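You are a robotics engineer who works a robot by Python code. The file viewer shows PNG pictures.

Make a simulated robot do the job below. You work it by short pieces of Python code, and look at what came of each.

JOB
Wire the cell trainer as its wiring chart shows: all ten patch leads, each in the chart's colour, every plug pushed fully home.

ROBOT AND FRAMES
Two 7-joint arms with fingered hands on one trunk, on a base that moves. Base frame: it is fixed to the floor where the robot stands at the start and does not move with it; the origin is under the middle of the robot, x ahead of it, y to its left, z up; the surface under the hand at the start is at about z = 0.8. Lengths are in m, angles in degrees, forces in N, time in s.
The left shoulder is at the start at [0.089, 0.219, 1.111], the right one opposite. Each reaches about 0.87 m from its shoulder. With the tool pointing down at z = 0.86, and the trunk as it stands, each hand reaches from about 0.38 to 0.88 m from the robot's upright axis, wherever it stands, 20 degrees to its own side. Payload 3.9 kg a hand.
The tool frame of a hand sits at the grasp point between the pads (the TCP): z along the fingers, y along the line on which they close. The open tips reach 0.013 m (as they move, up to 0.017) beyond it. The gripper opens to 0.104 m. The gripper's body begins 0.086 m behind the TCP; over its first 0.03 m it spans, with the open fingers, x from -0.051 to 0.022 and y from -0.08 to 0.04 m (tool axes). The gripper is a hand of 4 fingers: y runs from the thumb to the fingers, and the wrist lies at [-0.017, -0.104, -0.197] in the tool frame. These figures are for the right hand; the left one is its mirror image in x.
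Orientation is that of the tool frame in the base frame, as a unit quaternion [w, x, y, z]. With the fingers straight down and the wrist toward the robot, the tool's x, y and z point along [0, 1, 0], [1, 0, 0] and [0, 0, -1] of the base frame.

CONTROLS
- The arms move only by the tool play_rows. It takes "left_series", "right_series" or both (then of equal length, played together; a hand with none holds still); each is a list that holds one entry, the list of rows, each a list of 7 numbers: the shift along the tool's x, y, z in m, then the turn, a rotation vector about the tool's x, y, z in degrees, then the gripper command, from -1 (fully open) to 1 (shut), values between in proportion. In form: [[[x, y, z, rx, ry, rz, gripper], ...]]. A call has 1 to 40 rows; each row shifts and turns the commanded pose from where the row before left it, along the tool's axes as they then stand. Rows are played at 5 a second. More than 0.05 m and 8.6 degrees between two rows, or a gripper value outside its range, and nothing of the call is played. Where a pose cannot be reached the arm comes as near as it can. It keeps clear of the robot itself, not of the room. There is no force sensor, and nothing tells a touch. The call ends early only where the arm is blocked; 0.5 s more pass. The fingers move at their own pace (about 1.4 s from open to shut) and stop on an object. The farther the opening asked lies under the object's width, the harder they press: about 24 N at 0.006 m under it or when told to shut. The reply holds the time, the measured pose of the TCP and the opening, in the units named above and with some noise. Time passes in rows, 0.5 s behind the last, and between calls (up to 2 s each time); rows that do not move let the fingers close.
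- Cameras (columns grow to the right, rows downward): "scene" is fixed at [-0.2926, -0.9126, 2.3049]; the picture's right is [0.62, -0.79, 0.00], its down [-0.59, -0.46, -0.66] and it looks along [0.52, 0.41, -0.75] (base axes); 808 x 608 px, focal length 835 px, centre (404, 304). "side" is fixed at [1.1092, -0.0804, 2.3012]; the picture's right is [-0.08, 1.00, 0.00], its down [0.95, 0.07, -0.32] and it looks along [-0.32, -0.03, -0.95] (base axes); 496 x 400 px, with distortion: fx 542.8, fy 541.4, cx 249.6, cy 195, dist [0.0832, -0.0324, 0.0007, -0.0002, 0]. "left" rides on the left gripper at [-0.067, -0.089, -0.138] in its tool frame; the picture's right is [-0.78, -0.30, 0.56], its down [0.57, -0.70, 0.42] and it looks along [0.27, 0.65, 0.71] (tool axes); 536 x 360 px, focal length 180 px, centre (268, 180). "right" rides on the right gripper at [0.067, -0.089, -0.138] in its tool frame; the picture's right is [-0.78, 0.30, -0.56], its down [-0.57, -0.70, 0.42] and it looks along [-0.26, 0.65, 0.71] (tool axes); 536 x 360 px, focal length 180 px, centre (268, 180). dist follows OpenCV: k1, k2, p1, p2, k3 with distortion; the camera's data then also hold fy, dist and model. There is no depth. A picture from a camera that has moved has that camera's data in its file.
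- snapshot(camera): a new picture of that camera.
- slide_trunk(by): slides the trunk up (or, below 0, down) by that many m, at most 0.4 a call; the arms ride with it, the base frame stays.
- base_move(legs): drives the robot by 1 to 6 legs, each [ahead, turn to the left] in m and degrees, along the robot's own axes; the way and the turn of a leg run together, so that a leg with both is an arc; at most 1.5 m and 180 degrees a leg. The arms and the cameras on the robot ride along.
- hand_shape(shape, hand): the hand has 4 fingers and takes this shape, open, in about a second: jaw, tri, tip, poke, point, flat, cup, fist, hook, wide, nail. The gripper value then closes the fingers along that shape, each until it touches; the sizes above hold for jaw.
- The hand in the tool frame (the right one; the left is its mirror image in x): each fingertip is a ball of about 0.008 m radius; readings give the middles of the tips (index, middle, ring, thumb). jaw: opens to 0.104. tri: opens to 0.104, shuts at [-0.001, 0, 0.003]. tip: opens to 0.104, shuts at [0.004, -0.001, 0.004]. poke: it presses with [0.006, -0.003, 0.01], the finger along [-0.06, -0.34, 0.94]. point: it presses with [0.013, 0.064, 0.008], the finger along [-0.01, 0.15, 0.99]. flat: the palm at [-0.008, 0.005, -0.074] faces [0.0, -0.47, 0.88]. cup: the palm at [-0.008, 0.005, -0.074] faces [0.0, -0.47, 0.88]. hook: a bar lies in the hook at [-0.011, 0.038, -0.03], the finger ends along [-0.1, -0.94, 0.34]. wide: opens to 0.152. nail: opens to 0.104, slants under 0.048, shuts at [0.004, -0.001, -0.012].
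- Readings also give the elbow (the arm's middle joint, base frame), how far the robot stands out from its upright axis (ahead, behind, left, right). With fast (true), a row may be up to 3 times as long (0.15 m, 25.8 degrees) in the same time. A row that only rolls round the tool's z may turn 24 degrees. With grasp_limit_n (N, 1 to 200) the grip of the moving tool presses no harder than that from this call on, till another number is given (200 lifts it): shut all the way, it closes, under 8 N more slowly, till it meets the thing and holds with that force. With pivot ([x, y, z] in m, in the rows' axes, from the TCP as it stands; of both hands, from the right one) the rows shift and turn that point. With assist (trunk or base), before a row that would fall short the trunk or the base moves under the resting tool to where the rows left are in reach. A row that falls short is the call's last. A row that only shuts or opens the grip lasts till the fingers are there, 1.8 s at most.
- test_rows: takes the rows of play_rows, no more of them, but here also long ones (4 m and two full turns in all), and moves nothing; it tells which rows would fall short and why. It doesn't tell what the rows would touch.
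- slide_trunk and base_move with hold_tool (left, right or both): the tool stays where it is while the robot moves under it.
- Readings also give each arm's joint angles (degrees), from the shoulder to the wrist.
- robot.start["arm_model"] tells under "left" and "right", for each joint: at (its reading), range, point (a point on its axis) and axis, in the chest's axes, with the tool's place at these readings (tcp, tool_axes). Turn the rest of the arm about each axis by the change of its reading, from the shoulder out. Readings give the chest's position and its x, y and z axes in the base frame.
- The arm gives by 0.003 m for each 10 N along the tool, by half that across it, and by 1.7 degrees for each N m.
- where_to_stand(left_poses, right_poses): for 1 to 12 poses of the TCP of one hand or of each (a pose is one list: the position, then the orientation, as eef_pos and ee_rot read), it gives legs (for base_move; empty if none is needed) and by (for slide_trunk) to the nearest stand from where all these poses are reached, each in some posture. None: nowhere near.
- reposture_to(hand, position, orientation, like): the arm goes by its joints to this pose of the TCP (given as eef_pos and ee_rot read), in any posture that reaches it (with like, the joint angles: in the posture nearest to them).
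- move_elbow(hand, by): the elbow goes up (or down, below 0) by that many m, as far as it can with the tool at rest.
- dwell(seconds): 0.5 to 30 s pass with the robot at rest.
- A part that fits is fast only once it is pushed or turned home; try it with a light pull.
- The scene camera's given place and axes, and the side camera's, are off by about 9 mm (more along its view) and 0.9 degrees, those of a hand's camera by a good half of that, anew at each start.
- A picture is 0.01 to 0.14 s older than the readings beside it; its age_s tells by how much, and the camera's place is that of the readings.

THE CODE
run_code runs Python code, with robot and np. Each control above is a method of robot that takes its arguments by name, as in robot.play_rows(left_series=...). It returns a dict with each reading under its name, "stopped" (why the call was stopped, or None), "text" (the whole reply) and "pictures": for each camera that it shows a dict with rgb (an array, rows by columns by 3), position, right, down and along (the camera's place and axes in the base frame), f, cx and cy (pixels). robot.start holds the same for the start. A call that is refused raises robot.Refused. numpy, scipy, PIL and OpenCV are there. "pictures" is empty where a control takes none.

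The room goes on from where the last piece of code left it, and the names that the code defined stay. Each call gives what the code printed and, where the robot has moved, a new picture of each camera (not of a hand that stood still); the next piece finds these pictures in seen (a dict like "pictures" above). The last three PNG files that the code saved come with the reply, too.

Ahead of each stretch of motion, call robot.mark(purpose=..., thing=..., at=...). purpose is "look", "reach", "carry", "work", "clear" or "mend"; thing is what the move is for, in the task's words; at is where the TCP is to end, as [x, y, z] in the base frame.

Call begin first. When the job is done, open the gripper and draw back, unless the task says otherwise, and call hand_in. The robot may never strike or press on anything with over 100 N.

Request:
begin()

```text
The code runs in /workdir/runs/start0.
clock: 0.0
left_eef_pos: [0.5652, 0.0965, 1.1342]
left_ee_rot: [-0.001, 0.707, 0.707, 0.0]
left_width: 0.1037
left_shape: jaw
left_fingertips: [[-0.0118, 0.0594, 0.0031], [0.0106, 0.0603, 0.0035], [0.0351, 0.0598, 0.0002], [-0.0004, -0.0598, 0.0007]]
left_joint angles: [71.6, 42.4, -28.7, 112.3, 55.7, -115.2, 59.6]
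left_elbow: [0.3508, 0.3421, 1.0867]
right_eef_pos: [0.4221, -0.3878, 1.1145]
right_ee_rot: [0.0, 0.707, 0.707, 0.0]
right_width: 0.1037
right_shape: jaw
right_fingertips: [[0.0126, 0.0586, 0.0033], [-0.0114, 0.0607, 0.0042], [-0.0353, 0.0592, -0.0001], [0.0, -0.06, 0.0009]]
right_joint angles: [12.9, 70.1, 37.1, 131.2, 81.3, -110.9, 32.3]
right_elbow: [0.1372, -0.5008, 1.0238]
trunk travel left (down, up): [-0.55, 0.39]
robot x, y, heading: [0.0016, -0.0015, -0.2]
stands out: [0.643, 0.235, 0.417, 0.575]
chest position: [-0.0005, -0.0002, 1.0975]
chest axes: [[1.0, 0.0, -0.0002], [0.0, 1.0, 0.0001], [0.0002, -0.0001, 1.0]]
at 0 s; pictures: scene, right, left, side
```

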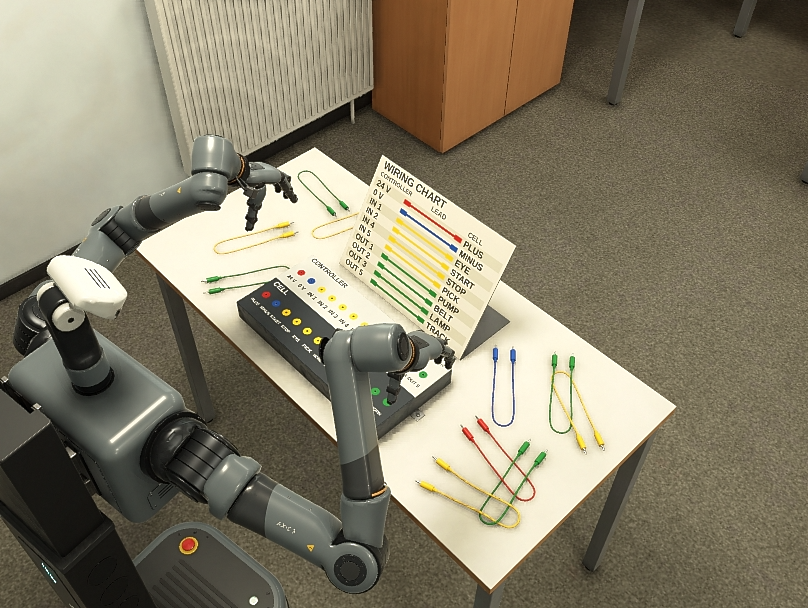

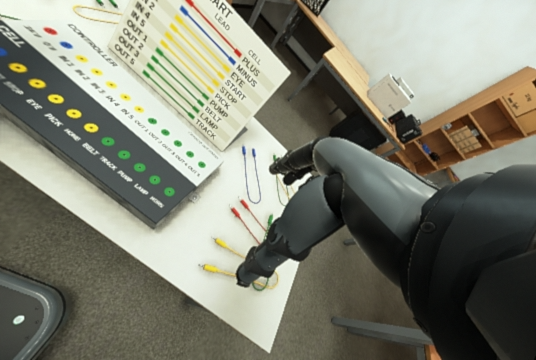

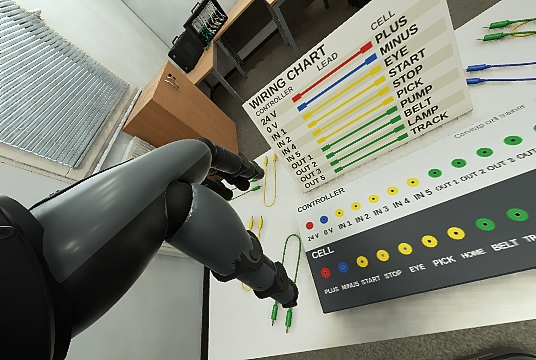

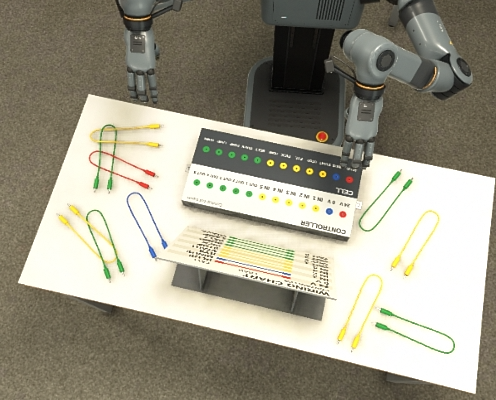

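```python
import os, cv2
from PIL import Image
print(os.getcwd(), os.listdir('.'))
S=robot.start
print(S.keys())
P=S['pictures']
for k,v in P.items():
    print(k,{a:(b if a!='rgb' else b.shape) for a,b in v.items()})
print(S['arm_model'])
def crop(img,x0,y0,x1,y1,s,name):
    im=cv2.resize(img[y0:y1,x0:x1],None,fx=s,fy=s,interpolation=cv2.INTER_CUBIC)
    Image.fromarray(im).save(name)
crop(P['scene']['rgb'],190,140,540,440,3.5,'a.png')
crop(P['left']['rgb'],230,0,536,340,3.5,'b.png')
crop(P['side']['rgb'],0,80,496,400,3,'c.png')
```

```text
/workdir/runs/start0 ['now.json', '.link', '.new', '.mark', '.shown', 'printed.txt', 'pics']
dict_keys(['stopped', 'text', 'clock', 'left_eef_pos', 'left_ee_rot', 'left_width', 'left_shape', 'left_fingertips', 'left_joint angles', 'left_elbow', 'right_eef_pos', 'right_ee_rot', 'right_width', 'right_shape', 'right_fingertips', 'right_joint angles', 'right_elbow', 'trunk travel left (down, up)', 'robot x, y, heading', 'stands out', 'chest position', 'chest axes', 'pictures', 'arm_model'])
scene {'position': array([-0.2926, -0.9126,  2.3049]), 'right': array([ 0.6156, -0.788 ,  0.    ]), 'down': array([-0.5933, -0.4635, -0.6581]), 'along': array([ 0.5186,  0.4052, -0.7529]), 'f': 835.2, 'cx': 404.0, 'cy': 304.0, 'age_s': 0.071, 'rgb': (608, 808, 3)}
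right {'position': array([ 0.3336, -0.319 ,  1.2524]), 'right': array([ 0.2968, -0.7762,  0.5563]), 'down': array([-0.7012, -0.5726, -0.4248]), 'along': array([ 0.6483, -0.264 , -0.7142]), 'f': 180.2, 'cx': 268.0, 'cy': 180.0, 'age_s': 0.049, 'rgb': (360, 536, 3)}
left {'position': array([0.4778, 0.0288, 1.2713]), 'right': array([-0.2973, -0.7755, -0.5569]), 'down': array([-0.702 ,  0.5729, -0.423 ]), 'along': array([ 0.6472,  0.2651, -0.7148]), 'f': 180.2, 'cx': 268.0, 'cy': 180.0, 'age_s': 0.035, 'rgb': (360, 536, 3)}
side {'position': array([ 1.1092, -0.0804,  2.3012]), 'right': array([-0.0786,  0.9969,  0.    ]), 'down': array([ 0.9451,  0.0745, -0.3183]), 'along': array([-0.3173, -0.025 , -0.948 ]), 'f': 542.8, 'cx': 249.6, 'cy': 195.0, 'fy': 541.4, 'dist': array([ 0.0832, -0.0324,  0.0007, -0.0002,  0.    ]), 'model': 'radial', 'age_s': 0.098, 'rgb': (400, 496, 3)}
{'left': {'at': [71.58, 42.44, -28.68, 112.3, 55.66, -115.17, 59.55], 'range': [[-66.0, 170.0], [-23.0, 147.0], [-147.0, 147.0], [2.0, 144.0], [-164.0, 164.0], [-115.0, 115.0], [-172.0, 172.0]], 'point': [[0.0698, 0.1536, 0.0001], [0.0893, 0.219, 0.0135], [0.1638, 0.2617, 0.0007], [0.3515, 0.3422, -0.0109], [0.3925, 0.2634, 0.059], [0.4605, 0.1138, 0.2337], [0.4936, 0.1138, 0.1898]], 'axis': [[0.0, -0.9554, -0.2954], [0.3158, -0.2803, 0.9065], [-0.8581, -0.492, 0.1468], [0.2036, -0.5887, -0.7823], [-0.1104, 0.7802, -0.6158], [-0.6884, -0.5069, -0.5188], [-0.6019, 0.0, 0.7985]], 'slides': [False, False, False, False, False, False, False], 'tcp': [0.565, 0.097, 0.0371], 'tool_axes': [[-0.0001, 1.0, -0.0001], [1.0, 0.0001, 0.0002], [0.0002, -0.0001, -1.0]]}, 'right': {'at': [12.91, 70.1, 37.1, 131.21, 81.35, -110.95, 32.3], 'range': [[-66.0, 170.0], [-23.0, 147.0], [-147.0, 147.0], [2.0, 144.0], [-164.0, 164.0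], [-115.0, 115.0], [-172.0, 172.0]], 'point': [[0.0698, -0.1534, 0.0001], [0.0744, -0.2228, 0.0006], [0.0861, -0.304, -0.0277], [0.1333, -0.4981, -0.0719], [0.1948, -0.4677, 0.018], [0.3172, -0.404, 0.2141], [0.3504, -0.404, 0.1702]], 'axis': [[0.0, -0.9553, 0.2956], [-0.9747, -0.066, -0.2136], [0.1348, -0.9358, -0.3256], [-0.7302, -0.316, 0.6058], [0.4151, 0.4991, 0.7607], [0.4266, -0.8453, 0.3218], [0.602, -0.0001, -0.7985]], 'slides': [False, False, False, False, False, False, False], 'tcp': [0.4217, -0.3873, 0.0176], 'tool_axes': [[0.0, 1.0, -0.0001], [1.0, 0.0, 0.0003], [0.0003, -0.0001, -1.0]]}}
at 0 s; pictures: a.png, b.png, c.png
```

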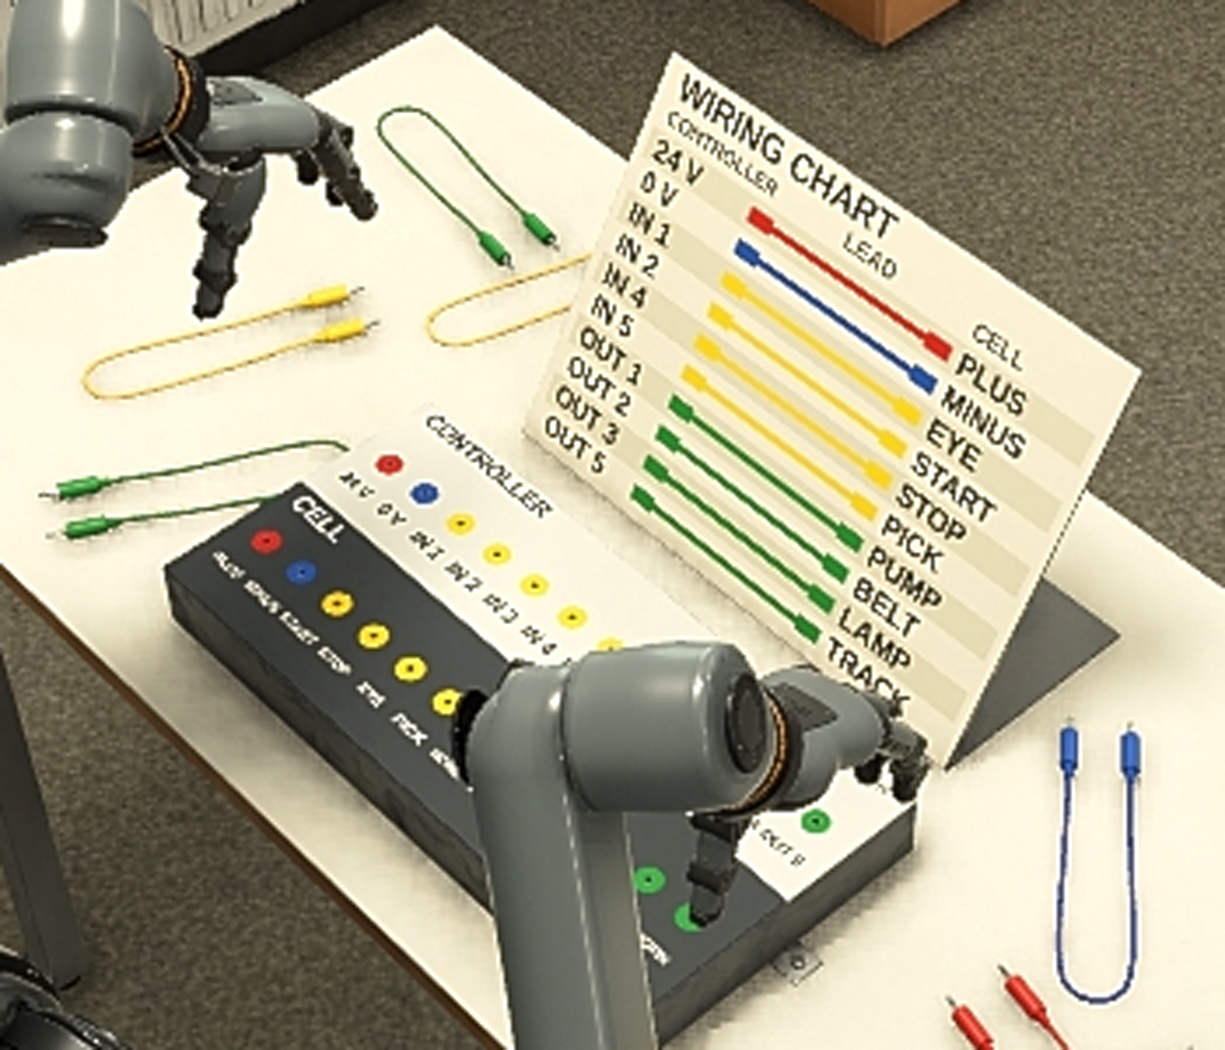

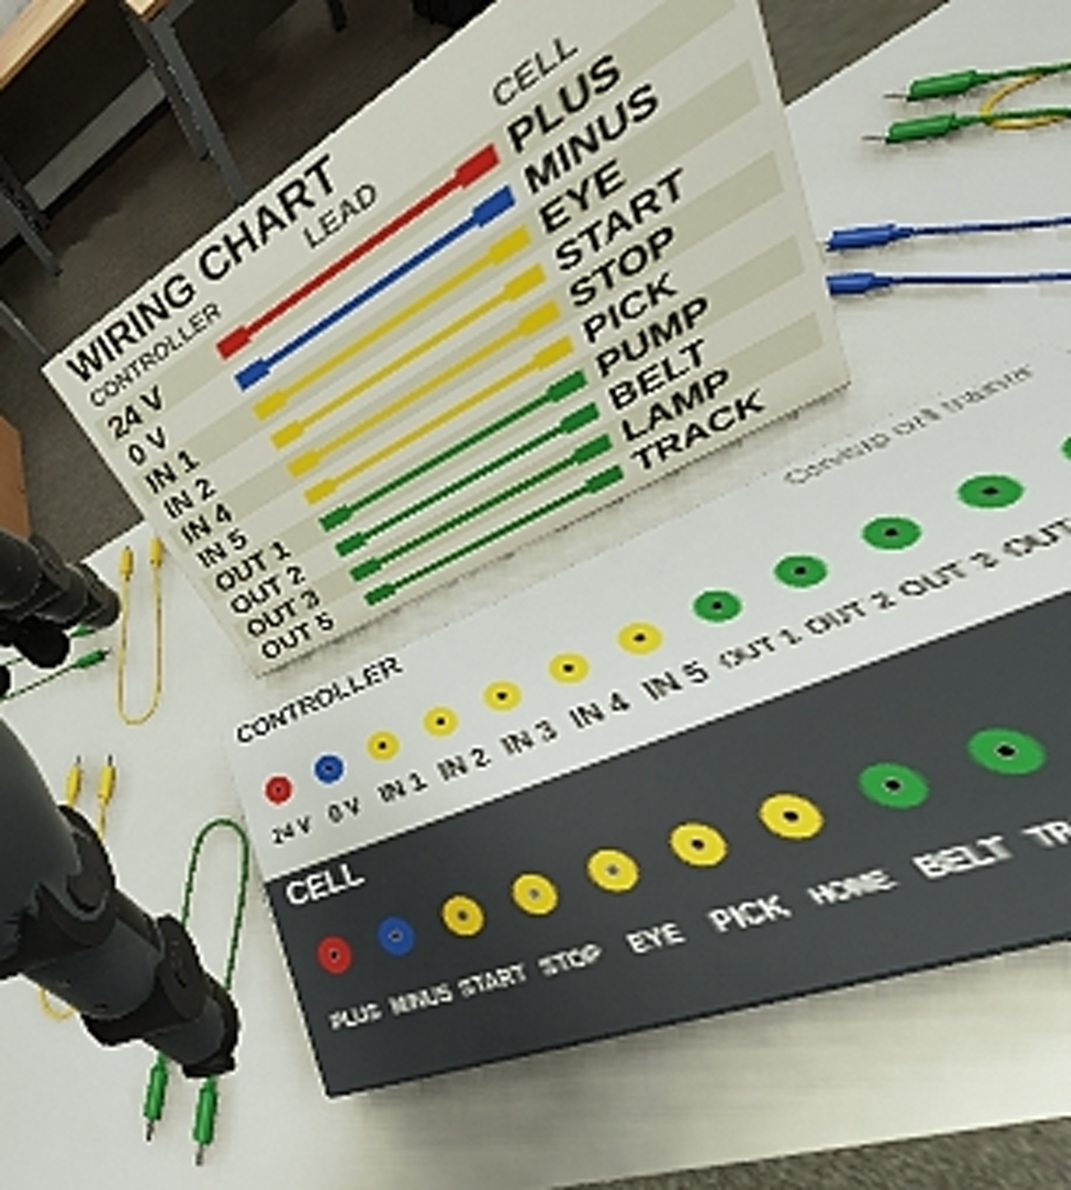

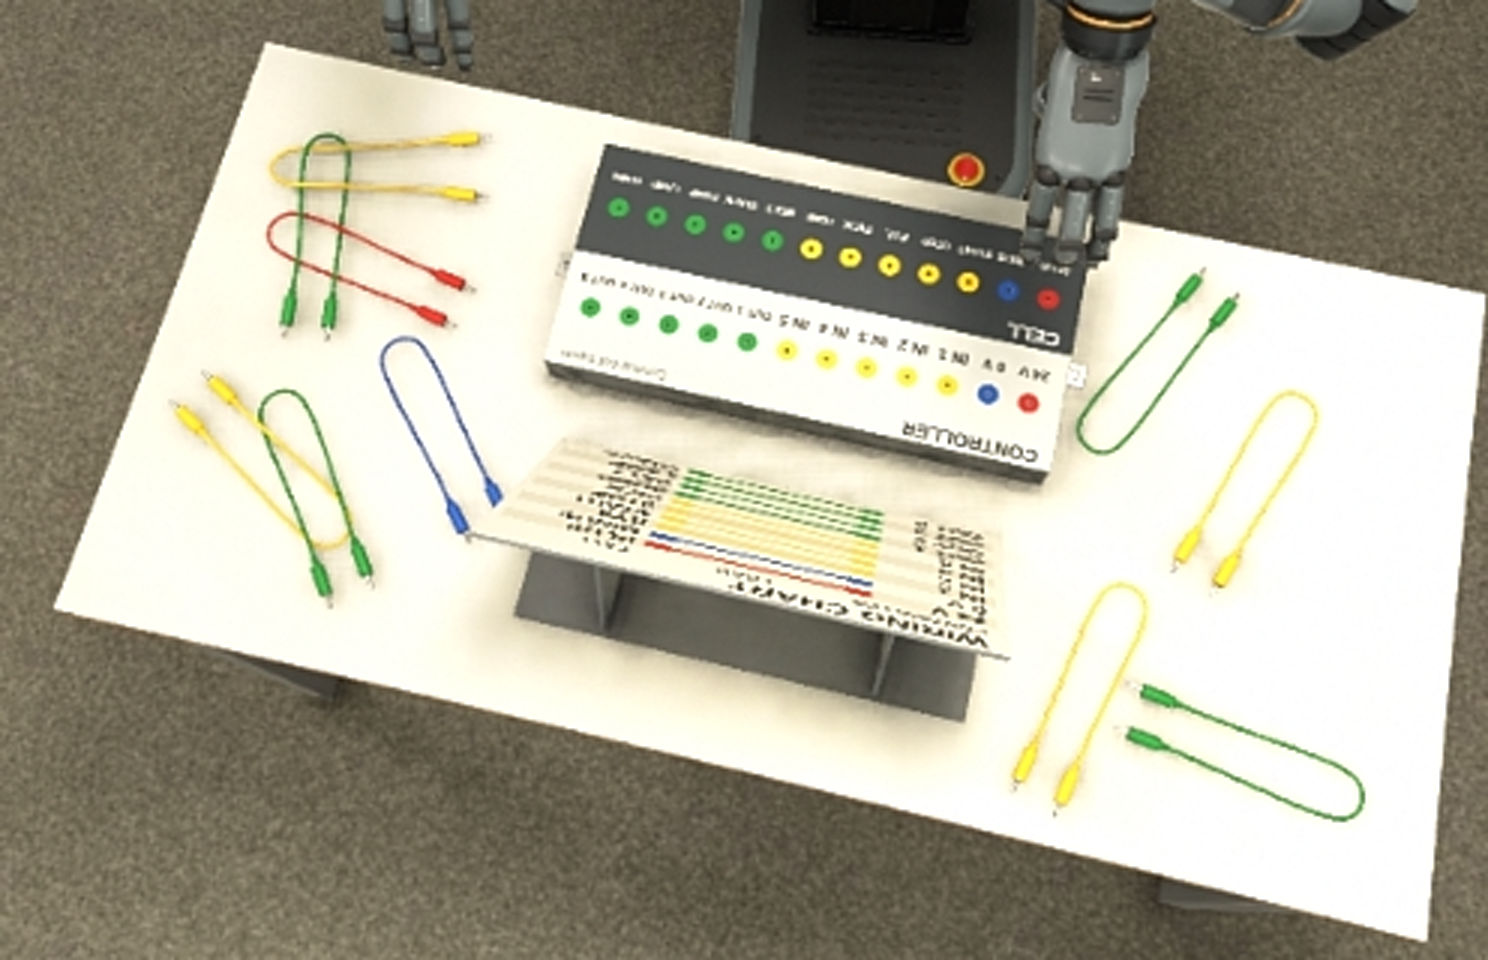

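```python
import time, pickle
def snap(cam,n=1):
    ims=[];pos=[];
    for i in range(n):
        r=robot.snapshot(camera=cam); p=r['pictures'][cam]; ims.append(p['rgb'].astype(np.float32)); pos.append(np.r_[p['position'],p['right'],p['down'],p['along']])
    p=dict(p); p['rgbf']=np.mean(ims,0); p['rgb']=np.clip(p['rgbf']+.5,0,255).astype(np.uint8)
    m=np.mean(pos,0); p['position']=m[:3];p['right']=m[3:6];p['down']=m[6:9];p['along']=m[9:]
    p['sd']=np.std(pos,0)
    p['r']={k:v for k,v in r.items() if k not in('pictures','text')}
    return p
t=time.time()
A={c:snap(c,6) for c in ['scene','side','left','right']}
print(time.time()-t, A['right']['r'])
for c in A: print(c,A[c]['sd'].round(4))
crop(A['right']['rgb'],0,0,330,300,4,'a.png')
crop(A['scene']['rgb'],400,330,630,550,5,'b.png')
crop(A['side']['rgb'],40,100,200,300,6,'c.png')
```

```text
14.333297729492188 {'stopped': None, 'taken': ''}
scene [0. 0. 0. 0. 0. 0. 0. 0. 0. 0. 0. 0.]
side [0. 0. 0. 0. 0. 0. 0. 0. 0. 0. 0. 0.]
left [0. 0. 0. 0. 0. 0. 0. 0. 0. 0. 0. 0.]
right [0. 0. 0. 0. 0. 0. 0. 0. 0. 0. 0. 0.]
at 0 s; pictures: a.png, b.png, c.png
```

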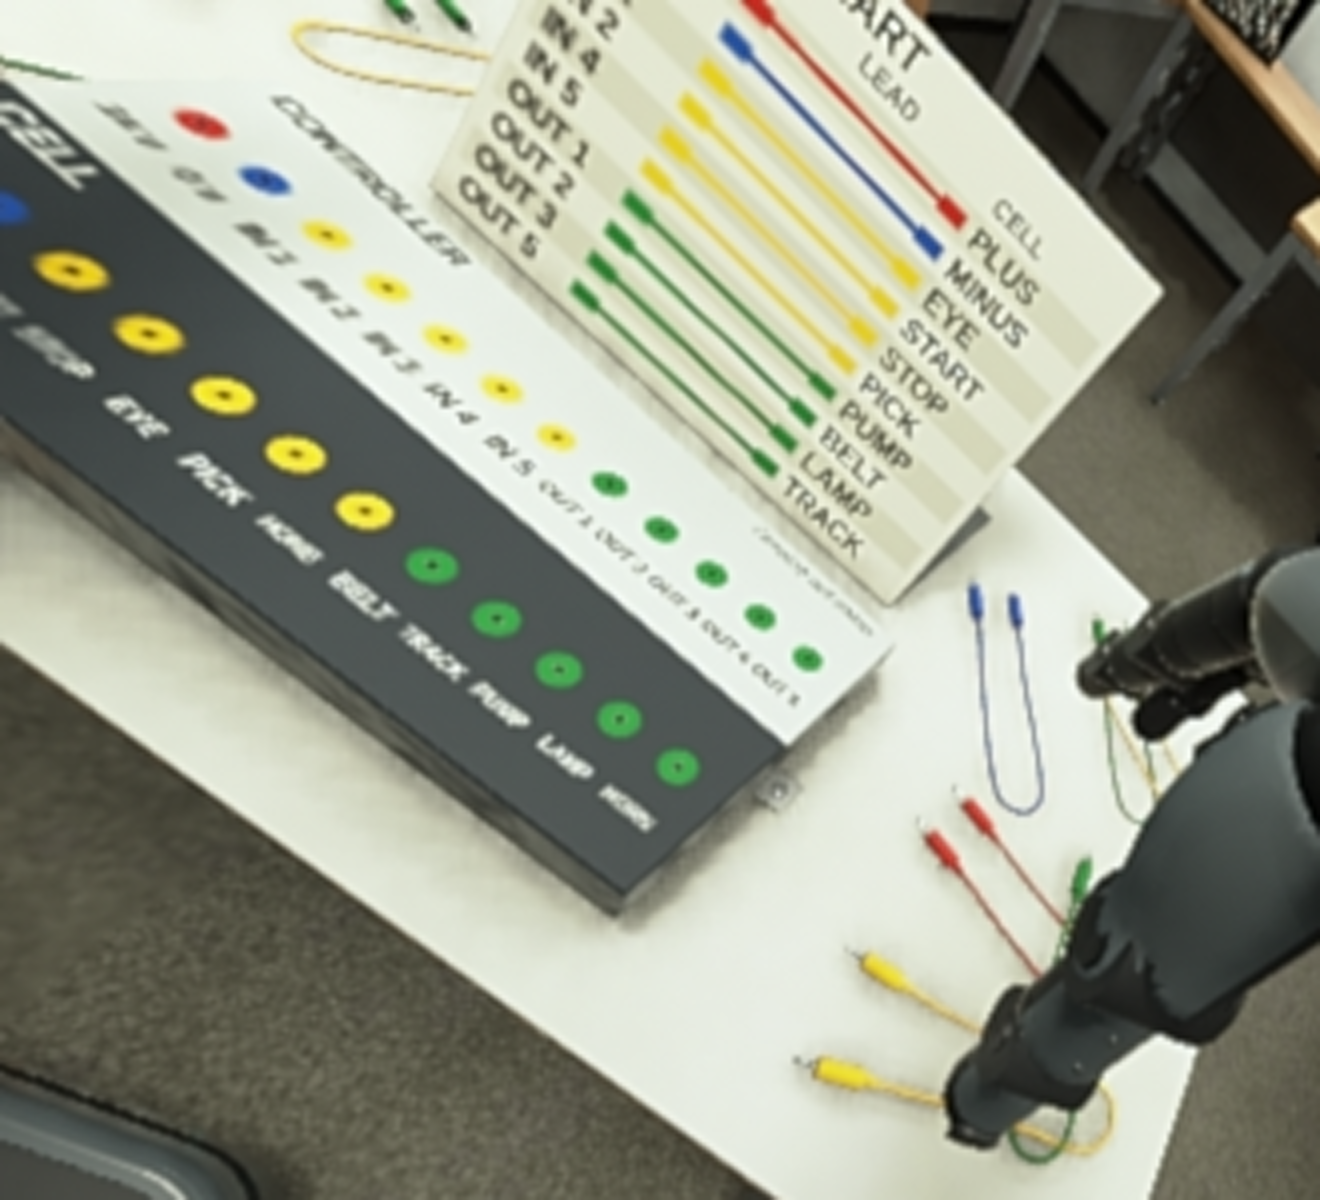

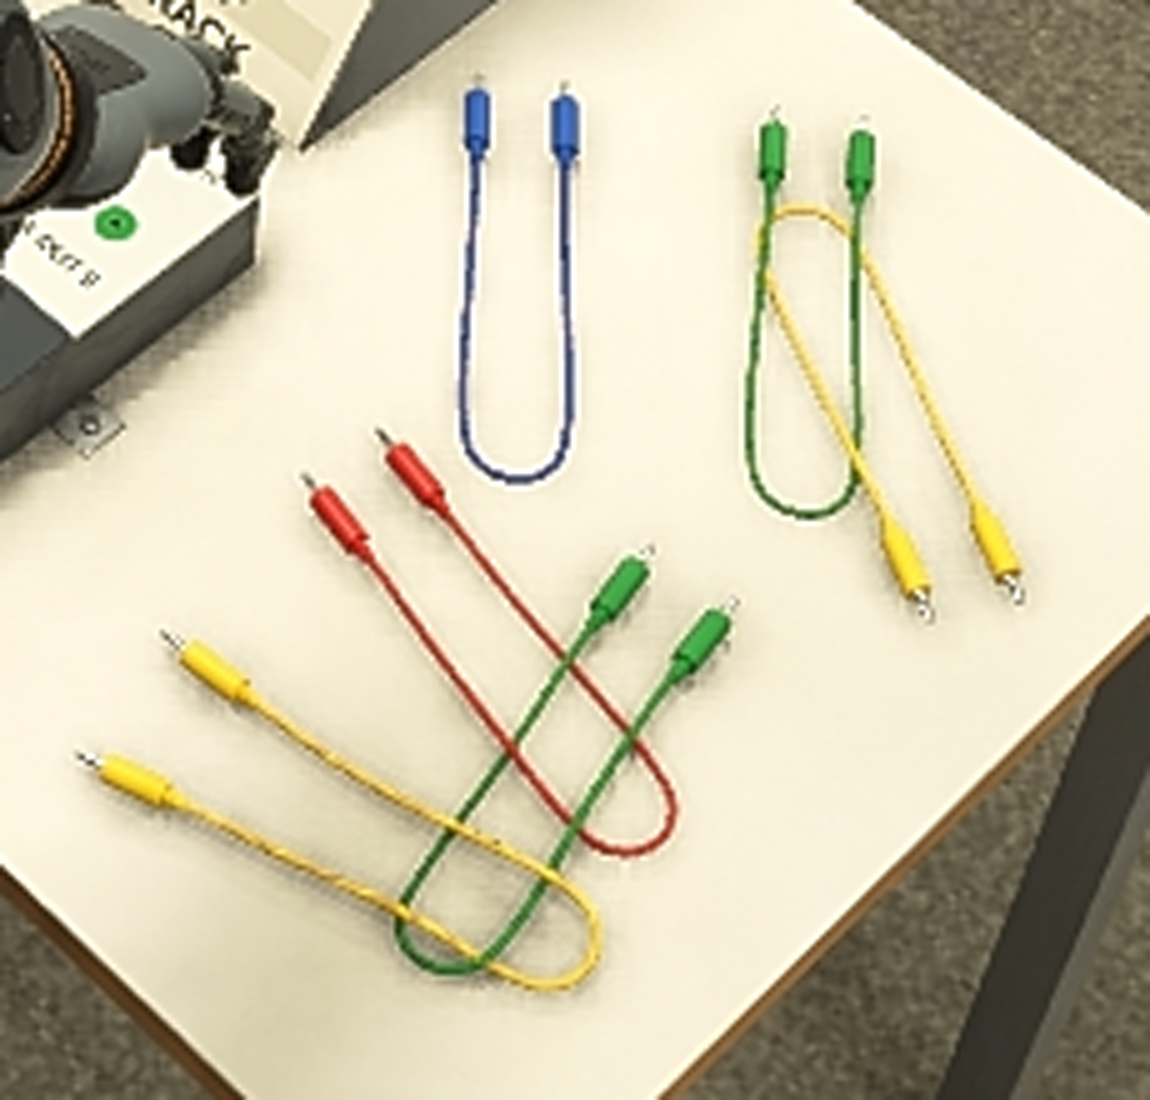

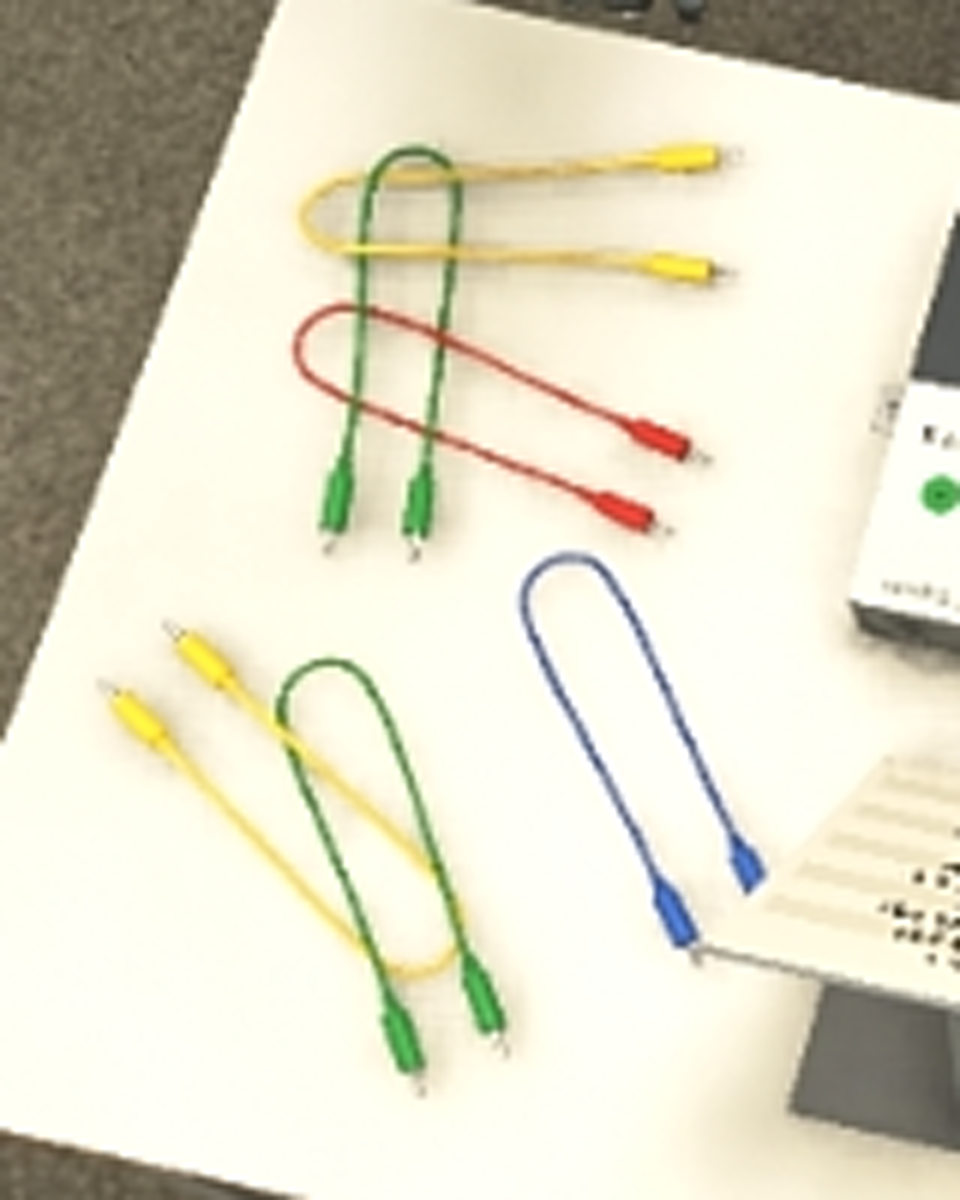

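```python
lib=r'''
import numpy as np, cv2, pickle, time
from PIL import Image
from scipy.spatial.transform import Rotation as Rot
from scipy.optimize import least_squares
from scipy import ndimage as ndi
np.set_printoptions(precision=4,suppress=True,linewidth=160)
def U(v):
    v=np.asarray(v,float); return v/np.linalg.norm(v)
def q2R(q): return Rot.from_quat([q[1],q[2],q[3],q[0]]).as_matrix()
def R2q(R):
    q=Rot.from_matrix(R).as_quat(); return [float(q[3]),float(q[0]),float(q[1]),float(q[2])]
def rv(v): return Rot.from_rotvec(np.radians(v)).as_matrix()
def camR(p):
    M=np.c_[p['right'],p['down'],p['along']]; u,s,vt=np.linalg.svd(M); return u@vt
def mkcam(p,d=None):
    R=camR(p); t=np.array(p['position'],float)
    if d is not None:
        t=t+R@d[:3]; R=R@Rot.from_rotvec(d[3:6]).as_matrix()
    return dict(R=R,t=t,f=p['f'],fy=p.get('fy',p['f']),cx=p['cx']-.5,cy=p['cy']-.5,dist=p.get('dist'))
def proj(c,X):
    X=np.asarray(X,float); Y=(X-c['t'])@c['R']; x=Y[...,0]/Y[...,2]; y=Y[...,1]/Y[...,2]
    if c['dist'] is not None:
        k1,k2,p1,p2,k3=c['dist']; r=x*x+y*y; g=1+k1*r+k2*r*r+k3*r**3
        x,y=x*g+2*p1*x*y+p2*(r+2*x*x), y*g+p1*(r+2*y*y)+2*p2*x*y
    return np.stack([x*c['f']+c['cx'],y*c['fy']+c['cy']],-1)
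def ray(c,uv):
    uv=np.asarray(uv,float); x0=(uv[...,0]-c['cx'])/c['f']; y0=(uv[...,1]-c['cy'])/c['fy']; x,y=x0,y0
    if c['dist'] is not None:
        k1,k2,p1,p2,k3=c['dist']
        for i in range(8):
            r=x*x+y*y; g=1+k1*r+k2*r*r+k3*r**3
            x,y=(x0-2*p1*x*y-p2*(r+2*x*x))/g,(y0-p1*(r+2*y*y)-2*p2*x*y)/g
    d=np.stack([x,y,np.ones_like(x)],-1)@c['R'].T
    return d/np.linalg.norm(d,axis=-1,keepdims=True)
def onz(c,uv,z):
    d=ray(c,uv); return c['t']+d*((z-c['t'][2])/d[...,2])[...,None]
def tri(cs,uvs):
    M=np.zeros((3,3));b=np.zeros(3)
    for c,uv in zip(cs,uvs):
        d=ray(c,uv); Q=np.eye(3)-np.outer(d,d); M+=Q; b+=Q@c['t']
    X=np.linalg.solve(M,b)
    X=least_squares(lambda X:np.concatenate([proj(c,X)-uv for c,uv in zip(cs,uvs)]),X).x
    return X,[np.round(proj(c,X)-uv,2) for c,uv in zip(cs,uvs)]
def crop(img,x0,y0,x1,y1,s,name=None):
    x0=max(int(x0),0);y0=max(int(y0),0)
    im=cv2.resize(img[y0:int(y1),x0:int(x1)],None,fx=s,fy=s,interpolation=cv2.INTER_CUBIC)
    if name: Image.fromarray(im).save(name)
    return im
def ortho(c,img,x0,x1,y0,y1,z,res=0.0005):
    xs=np.arange(x1,x0,-res); ys=np.arange(y1,y0,-res)
    X,Y=np.meshgrid(xs,ys,indexing='ij'); uv=proj(c,np.stack([X,Y,np.full_like(X,z)],-1)).astype(np.float32)
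    return cv2.remap(img,uv[...,0],uv[...,1],cv2.INTER_CUBIC)
def blob(img,uv,rad):
    # centre of a saturated colour disc near uv
    x,y=int(round(uv[0])),int(round(uv[1])); r=int(rad)
    if x-r<0 or y-r<0 or x+r>=img.shape[1] or y+r>=img.shape[0]: return None
    w=img[y-r:y+r+1,x-r:x+r+1].astype(float); s=w.max(2)-w.min(2)
    bg=np.percentile(s,20); fg=np.percentile(s[s>(bg+s.max())/2],50)
    a=np.clip((s-bg)/(fg-bg),0,1)
    lab,n=ndi.label(ndi.binary_fill_holes(a>.5))
    if n==0: return None
    cm=ndi.center_of_mass(lab>0,lab,range(1,n+1)); k=np.argmin([np.hypot(c[0]-r,c[1]-r) for c in cm])+1
    m=lab==k; a=np.clip((a-.15)/.7,0,1)*ndi.binary_dilation(m,iterations=1); a[ndi.binary_erosion(m)]=1
    cy,cx=ndi.center_of_mass(a); return np.array([x-r+cx,y-r+cy]),a.sum()
'''
open('lib.py','w').write(lib); exec(lib)
C0={k:mkcam(A[k]) for k in A}
# rough sockets
side0=np.array([1029,402])/3+[0,80]; side11=np.array([590,307])/3+[0,80]
sc0=np.array([389,464])/3.5+[190,140]; sc11=np.array([815,821])/3.5+[190,140]
print(tri([C0['side'],C0['scene'],C0['right'],C0['left']],[side0,sc0,np.array([202,123])/4,np.array([278,790])/3.5+[230,0]]))
print(tri([C0['side'],C0['scene'],C0['right']],[side11,sc11,np.array([807,658])/4]))
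print(tri([C0['side'],C0['scene'],C0['left']],[np.array([1048,299])/3+[0,80],np.array([266,540])/3.5+[190,140],np.array([334,954])/3.5+[230,0]]))
print(tri([C0['side'],C0['right']],[np.array([618,208])/3+[0,80],np.array([678,767])/4]))
```

```text
(array([0.664 , 0.1361, 0.8347]), [array([-4.49,  2.63]), array([ 4.58, -4.52]), array([-6.88,  4.19]), array([-1.05, -1.1 ])])
(array([ 0.5955, -0.2812,  0.8382]), [array([-3.4 ,  0.04]), array([ 3.2 , -4.24]), array([-6.26,  3.4 ])])
(array([0.551 , 0.1589, 0.825 ]), [array([-2.38,  1.06]), array([ 0.82, -0.55]), array([-1.33,  2.21])])
(array([ 0.5006, -0.2673,  0.8524]), [array([-4.8 ,  1.03]), array([-2.98, -1.23])])
at 0 s; pictures: none, as the robot has not moved
```

```python
# homography-based socket finding
known={'side':{(0,0):side0,(0,11):side11,(1,0):np.array([1048,299])/3+[0,80],(1,11):np.array([618,208])/3+[0,80]},
'scene':{(0,0):sc0,(0,11):sc11,(1,0):np.array([266,540])/3.5+[190,140],(1,10):np.array([649,880])/3.5+[190,140]},
'right':{(0,0):np.array([202,123])/4,(0,11):np.array([807,658])/4,(1,2):np.array([71,271])/4,(1,11):np.array([678,767])/4},
'left':{(0,0):np.array([278,790])/3.5+[230,0],(0,10):np.array([990,491])/3.5+[230,0],(1,0):np.array([334,954])/3.5+[230,0],(1,8):np.array([1006,750])/3.5+[230,0]}}
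obs={}
skip={'scene':[(0,6),(0,7),(0,8),(0,9),(0,10),(1,5),(1,6),(1,7),(1,8),(1,9),(1,10),(1,11)],'right':[(1,0),(1,1)],'left':[(0,11),(1,9),(1,10),(1,11)],'side':[]}
for k in known:
    H,_=cv2.findHomography(np.array(list(known[k].keys()),float),np.array(list(known[k].values())))
    obs[k]={}
    for r in (0,1):
        for i in range(12):
            if (r,i) in skip[k]: continue
            uv=cv2.perspectiveTransform(np.array([[[r,i]]],float),H)[0,0]
            b=blob(A[k]['rgbf'],uv,{'side':6,'scene':7,'left':12,'right':11}[k])
            if b is not None: obs[k][(r,i)]=b[0]
    print(k,len(obs[k]))
def grid(g,r,i):
    x,y,z,yaw,p,d=g[:6]; u=np.array([np.cos(yaw),np.sin(yaw),0]); v=np.array([-np.sin(yaw),np.cos(yaw),0])
    return np.array([x,y,z])+u*d*(0.5-r)+v*p*(5.5-i)
names=['scene','side','left','right']
# extra points: table corners
extra={'scene':[(437/3.5+190,26/3.5+140),(676.5,406.5),(490,590)],'side':[(1428/3,941/3+80),(54/3,608/3+80),(266/3,42/3+80)]}
def res(x):
    out=[]
    for j,k in enumerate(names):
        d=x[6+6*j:12+6*j]; c=mkcam(A[k],d)
        for (r,i),uv in obs[k].items(): out+=list((proj(c,grid(x,r,i))-uv)/0.2)
        s=1 if j<2 else .55
        out+=list(d[:3]/(np.array([.005,.005,.008])*s))+list(d[3:]/(np.radians(.55)*s))
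        if k in extra:
            for m,uv in enumerate(extra[k]): out+=list((proj(c,np.r_[x[31+2*m:33+2*m],x[30]])-np.array(uv)+.5)/0.7)
    return np.array(out)
x0=np.r_[.58,-.06,.84,-.15,.038,.1,np.zeros(24),.8,1.1,.5,.85,-.7,.3,-.6]
s=least_squares(res,x0,loss='soft_l1'); x=s.x
cov=np.linalg.inv(s.jac.T@s.jac); sd=np.sqrt(np.diag(cov))
print(x[:6],np.degrees(x[3]),sd[:6]); print(x[30:],sd[30])
for j,k in enumerate(names):
    d=x[6+6*j:12+6*j]; c=mkcam(A[k],d); e=np.array([proj(c,grid(x,r,i))-uv for (r,i),uv in obs[k].items()])
    print(k,d[:3]*1000,np.degrees(d[3:]),e.std(0),np.abs(e).max())
G=x[:6].copy(); D={k:x[6+6*j:12+6*j].copy() for j,k in enumerate(names)}; ZT=x[30]
```

```text
side 24
scene 12
right 22
left 20
[ 0.5772 -0.0694  0.8525 -0.1495  0.0381  0.1054] -8.563714874605138 [0.004  0.0022 0.0053 0.0036 0.0002 0.0005]
[ 0.796   1.0934  0.483   0.9074 -0.7475  0.3129 -0.6579] 0.006010508164599665
scene [ 0.772   0.8789 -0.6131] [ 0.5562  0.3354 -0.2777] [0.0388 0.0549] 0.12363941892203911
side [-0.1985 -0.7402  0.3115] [ 0.0313 -0.5016  0.0723] [0.052  0.0534] 0.12102359336154223
left [ 0.4417 -0.8484  5.5817] [ 0.398  -0.1557 -0.0273] [0.0386 0.0321] 0.09626921113462572
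right [ -0.4529  -0.1585 -10.2753] [-0.3372 -0.2291 -0.3555] [0.0446 0.0377] 0.0945116637720389
at 0 s; pictures: none, as the robot has not moved
```

```python
C={k:mkcam(A[k],D[k]) for k in A}
def gridlines(im,x0,x1,y0,y1,res,step=.05):
    im=im.copy()
    for xx in np.arange(np.ceil(x0/step)*step,x1,step):
        r=int((x1-xx)/res); cv2.line(im,(0,r),(12,r),(255,0,255),1); cv2.putText(im,'%.2f'%xx,(14,r+4),0,.45,(200,0,200),1)
    for yy in np.arange(np.ceil(y0/step)*step,y1,step):
        c=int((y1-yy)/res); cv2.line(im,(c,0),(c,12),(255,0,255),1); cv2.putText(im,'%.2f'%yy,(c-18,26),0,.45,(200,0,200),1)
    return im
b=(.28,1.12,-.78,.62)
Image.fromarray(gridlines(ortho(C['side'],A['side']['rgb'],*b,ZT+.006,.001),*b,.001,.1)).save('a.png')
b=(.30,.90,-.78,-.28)
Image.fromarray(gridlines(ortho(C['scene'],A['scene']['rgb'],*b,ZT+.006,.0005),*b,.0005)).save('b.png')
b=(.5,1.1,.1,.6)
Image.fromarray(gridlines(ortho(C['scene'],A['scene']['rgb'],*b,ZT+.006,.0005),*b,.0005)).save('c.png')
```

```text
at 0 s; pictures: a.png, b.png, c.png
```

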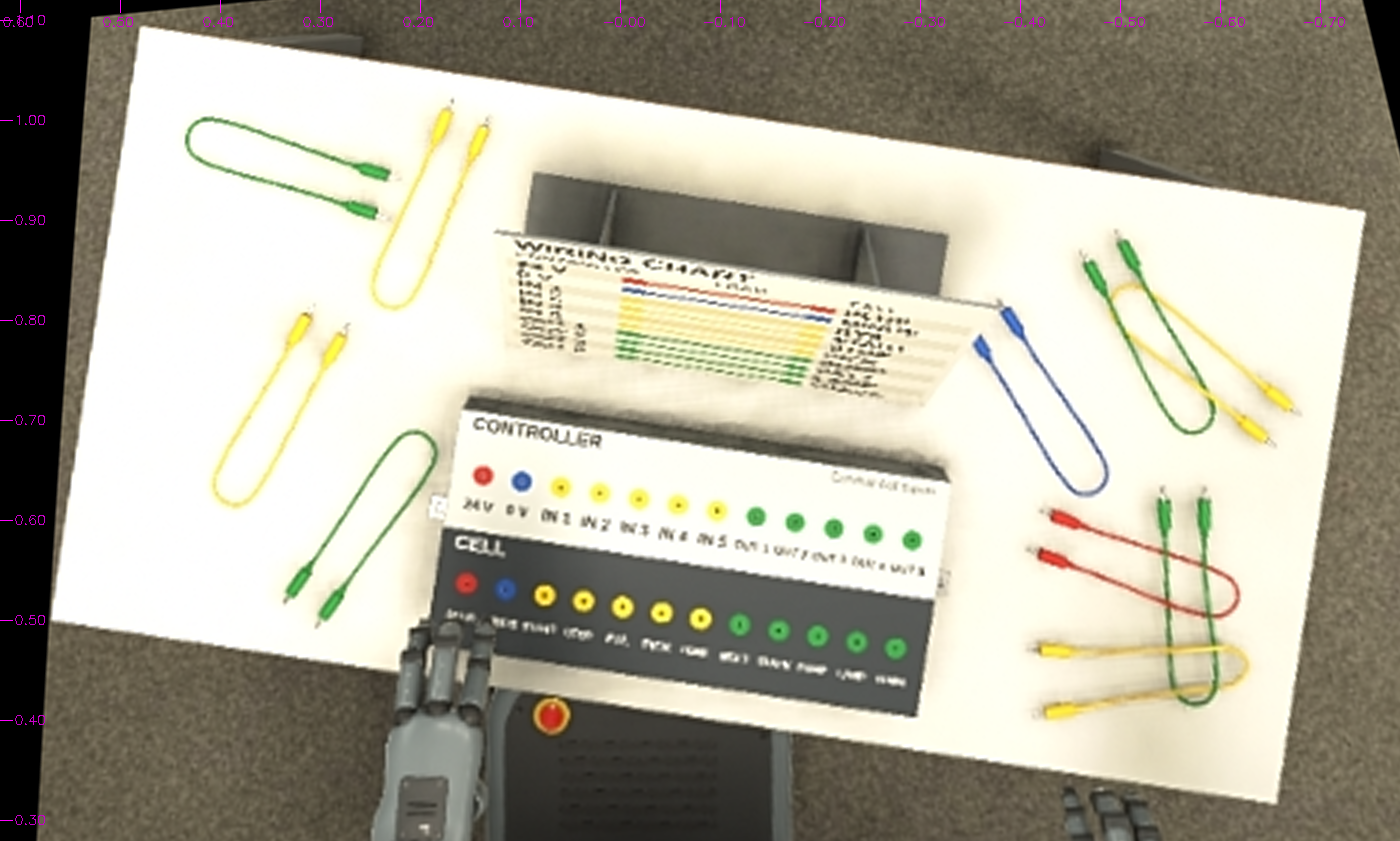

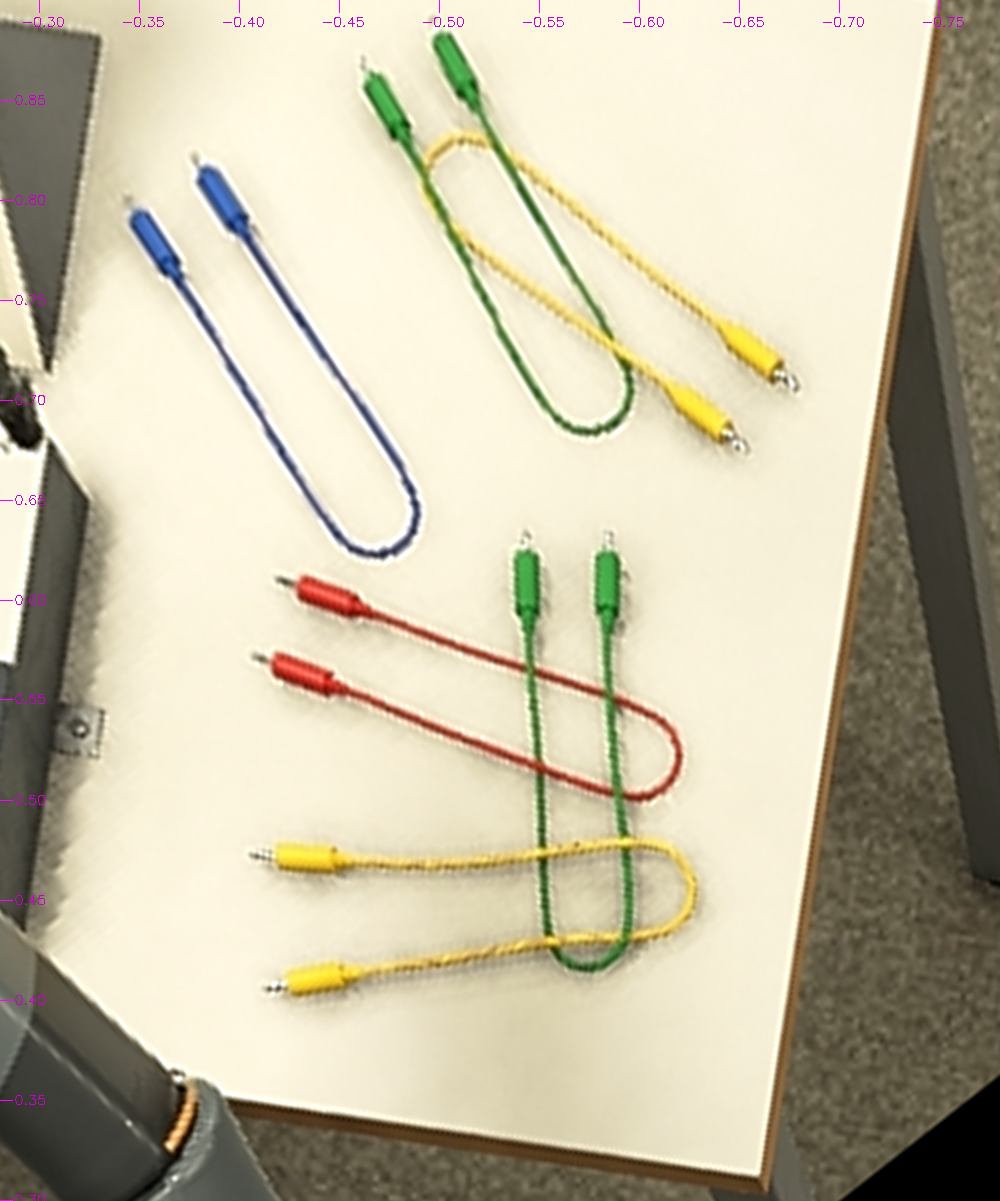

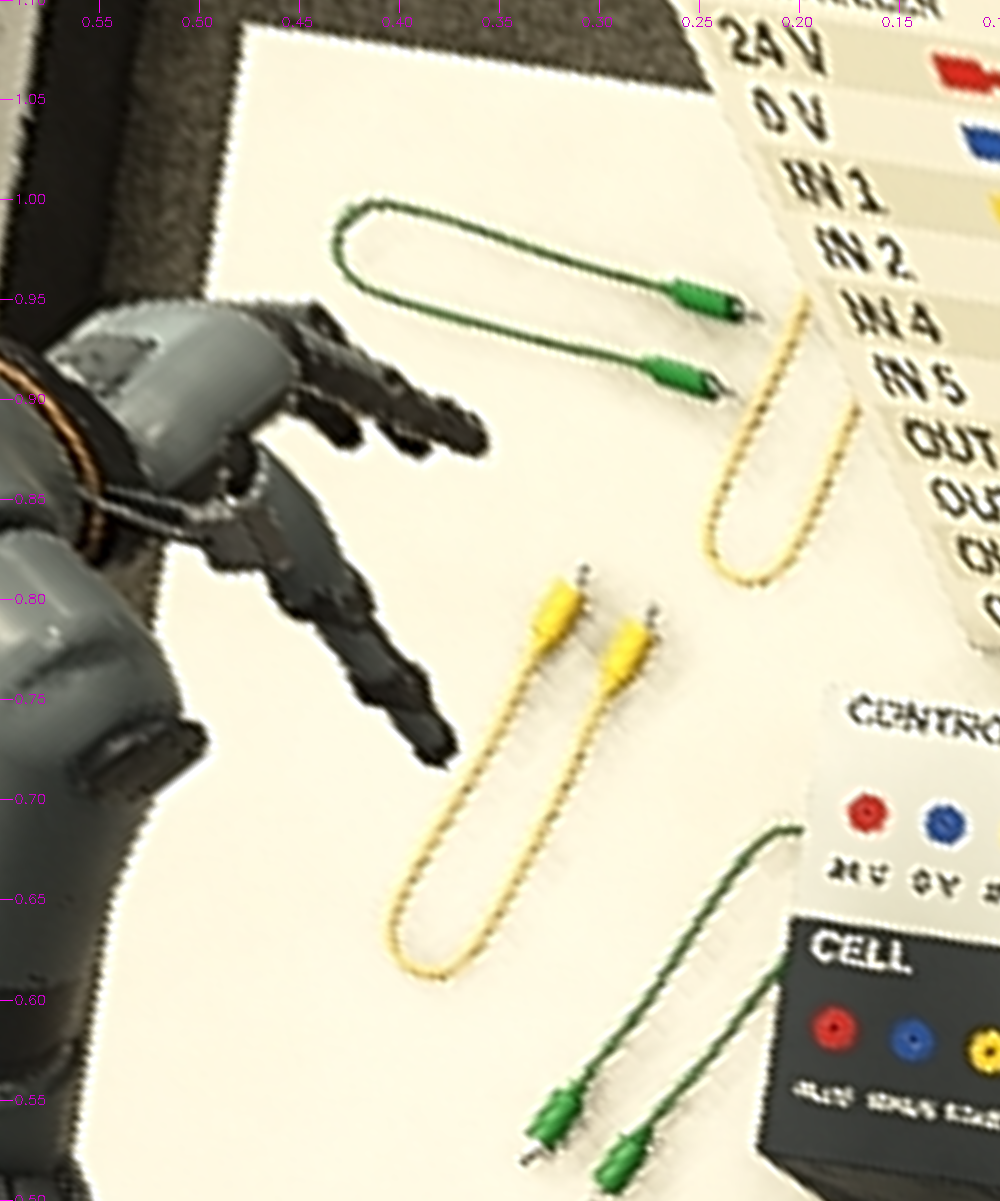

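```python
lib2=r'''
AM=robot.start['arm_model']
def _rot(ax,a):
    x,y,z=ax; c=np.cos(a); s=np.sin(a); C=1-c
    return np.array([[c+x*x*C,x*y*C-z*s,x*z*C+y*s],[y*x*C+z*s,c+y*y*C,y*z*C-x*s],[z*x*C-y*s,z*y*C+x*s,c+z*z*C]])
_AM={h:dict(at=np.array(AM[h]['at']),pt=np.array(AM[h]['point']),ax=np.array([U(a) for a in AM[h]['axis']]),tcp=np.array(AM[h]['tcp']),R=np.array(AM[h]['tool_axes']).T,rng=np.array(AM[h]['range'])) for h in AM}
def fk(h,q):
    m=_AM[h]; R=np.eye(3); t=np.zeros(3); pts=[];axs=[]
    for i in range(7):
        p=R@m['pt'][i]+t; a=R@m['ax'][i]; pts.append(p); axs.append(a)
        Ri=_rot(a,np.radians(q[i]-m['at'][i])); R=Ri@R; t=Ri@(t-p)+p
    return R@m['tcp']+t,R@m['R'],np.array(pts),np.array(axs)
def logR(R):
    return Rot.from_matrix(R).as_rotvec()
def ik(h,p,R,q0,it=60,marg=3,wmid=0.02):
    # p,R in chest frame
    m=_AM[h]; lo=m['rng'][:,0]+marg; hi=m['rng'][:,1]-marg; q=np.clip(np.array(q0,float),lo,hi); mid=(lo+hi)/2; half=(hi-lo)/2
    for k in range(it):
        pp,RR,pts,axs=fk(h,q); e=np.r_[p-pp,0.2*logR(R@RR.T)]
        if np.linalg.norm(e)<2e-4 and (k>12 or wmid==0): break
        J=np.r_[np.cross(axs,pp-pts).T,0.2*axs.T]; free=np.ones(7,bool)
        for rep in range(3):
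            Jf=J*free; Ji=Jf.T@np.linalg.inv(Jf@Jf.T+1e-4*np.eye(6)); dq=Ji@e
            if wmid and k<it-10: dq+=(np.eye(7)-Ji@Jf)@(-wmid*8*((q-mid)/half)**5*free)
            bad=((q<=lo)&(dq<0))|((q>=hi)&(dq>0))
            if not (bad&free).any(): break
            free&=~bad
        dq=np.degrees(dq); dq*=min(1,15/max(np.abs(dq).max(),1e-9)); q=np.clip(q+dq,lo,hi)
    pp,RR,pts,axs=fk(h,q); e=np.r_[p-pp,0.2*logR(R@RR.T)]
    return q,np.linalg.norm(e),pts
Z=np.array([0,0,1.])
def hd(a): return np.array([np.cos(np.radians(a)),np.sin(np.radians(a)),0])
def Rpick(h,adeg,phi=45,s=1):
    a=hd(adeg); f=np.radians(phi); sg=s*(1 if h=='right' else -1)
    z=np.cos(f)*a-np.sin(f)*Z; x=sg*(np.sin(f)*a+np.cos(f)*Z); return np.c_[x,np.cross(z,x),z]
def Rins(h,ydeg,phi=45,s=1):
    y=hd(ydeg); f=np.radians(phi); sg=s*(1 if h=='right' else -1)
    hh=sg*np.cross(y,Z); z=-np.cos(f)*Z+np.sin(f)*hh; return np.c_[np.cross(y,z),y,z]
'''
open('lib2.py','w').write(lib2); exec(lib2)
for h in AM:
    p,R,pts,axs=fk(h,AM[h]['at']); print(h,np.linalg.norm(pts[3]-pts[1]),np.linalg.norm(pts[5]-pts[3]),(pts[5]-p)@R,(pts[6]-p)@R,axs[6]@R)
robot.mark(purpose='reach',thing='plug of the first patch lead',at=[0.4221,-0.3878,1.1145])
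r=robot.hand_shape(shape='tip',hand='right'); print(r['text'])
B={c:snap(c,1) for c in ['scene','side','left','right']}
crop(B['scene']['rgb'],320,300,480,430,7,'a.png')
crop(B['side']['rgb'],100,0,200,120,7,'b.png')
crop(B['right']['rgb'],180,80,536,360,3,'c.png')
```

```text
left 0.29072743248616906 0.3519612478668639 [ 0.0168 -0.1045 -0.1966] [ 0.0168 -0.0714 -0.1527] [-0.     -0.6018 -0.7987]
right 0.29071558265768965 0.352803089555633 [-0.0167 -0.1044 -0.1965] [-0.0167 -0.0713 -0.1526] [-0.      0.6018  0.7987]
clock: 0.9
left_eef_pos: [0.5652, 0.0965, 1.1342]
left_ee_rot: [-0.001, 0.707, 0.707, 0.0]
left_width: 0.1037
left_shape: jaw
left_fingertips: [[-0.0118, 0.0594, 0.0031], [0.0106, 0.0603, 0.0035], [0.0351, 0.0598, 0.0002], [-0.0004, -0.0598, 0.0007]]
left_joint angles: [71.6, 42.4, -28.7, 112.3, 55.7, -115.2, 59.6]
left_elbow: [0.3508, 0.3421, 1.0867]
right_eef_pos: [0.422, -0.3878, 1.1145]
right_ee_rot: [0.0, 0.707, 0.707, 0.0]
right_width: 0.0984
right_shape: tip
right_fingertips: [[0.0114, 0.058, 0.0031], [-0.0113, -0.0038, -0.0409], [-0.0308, -0.0085, -0.0516], [0.0, -0.06, 0.0009]]
right_joint angles: [12.9, 70.1, 37.1, 131.2, 81.3, -110.9, 32.3]
right_elbow: [0.1325, -0.4967, 1.0231]
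trunk travel left (down, up): [-0.55, 0.39]
robot x, y, heading: [0.0016, -0.0015, -0.2]
stands out: [0.643, 0.235, 0.417, 0.575]
chest position: [-0.0006, -0.0002, 1.0975]
chest axes: [[1.0, 0.0, -0.0001], [0.0, 1.0, 0.0001], [0.0001, -0.0001, 1.0]]
at 1 s; pictures: scene, right, side, a.png, b.png, c.png
```

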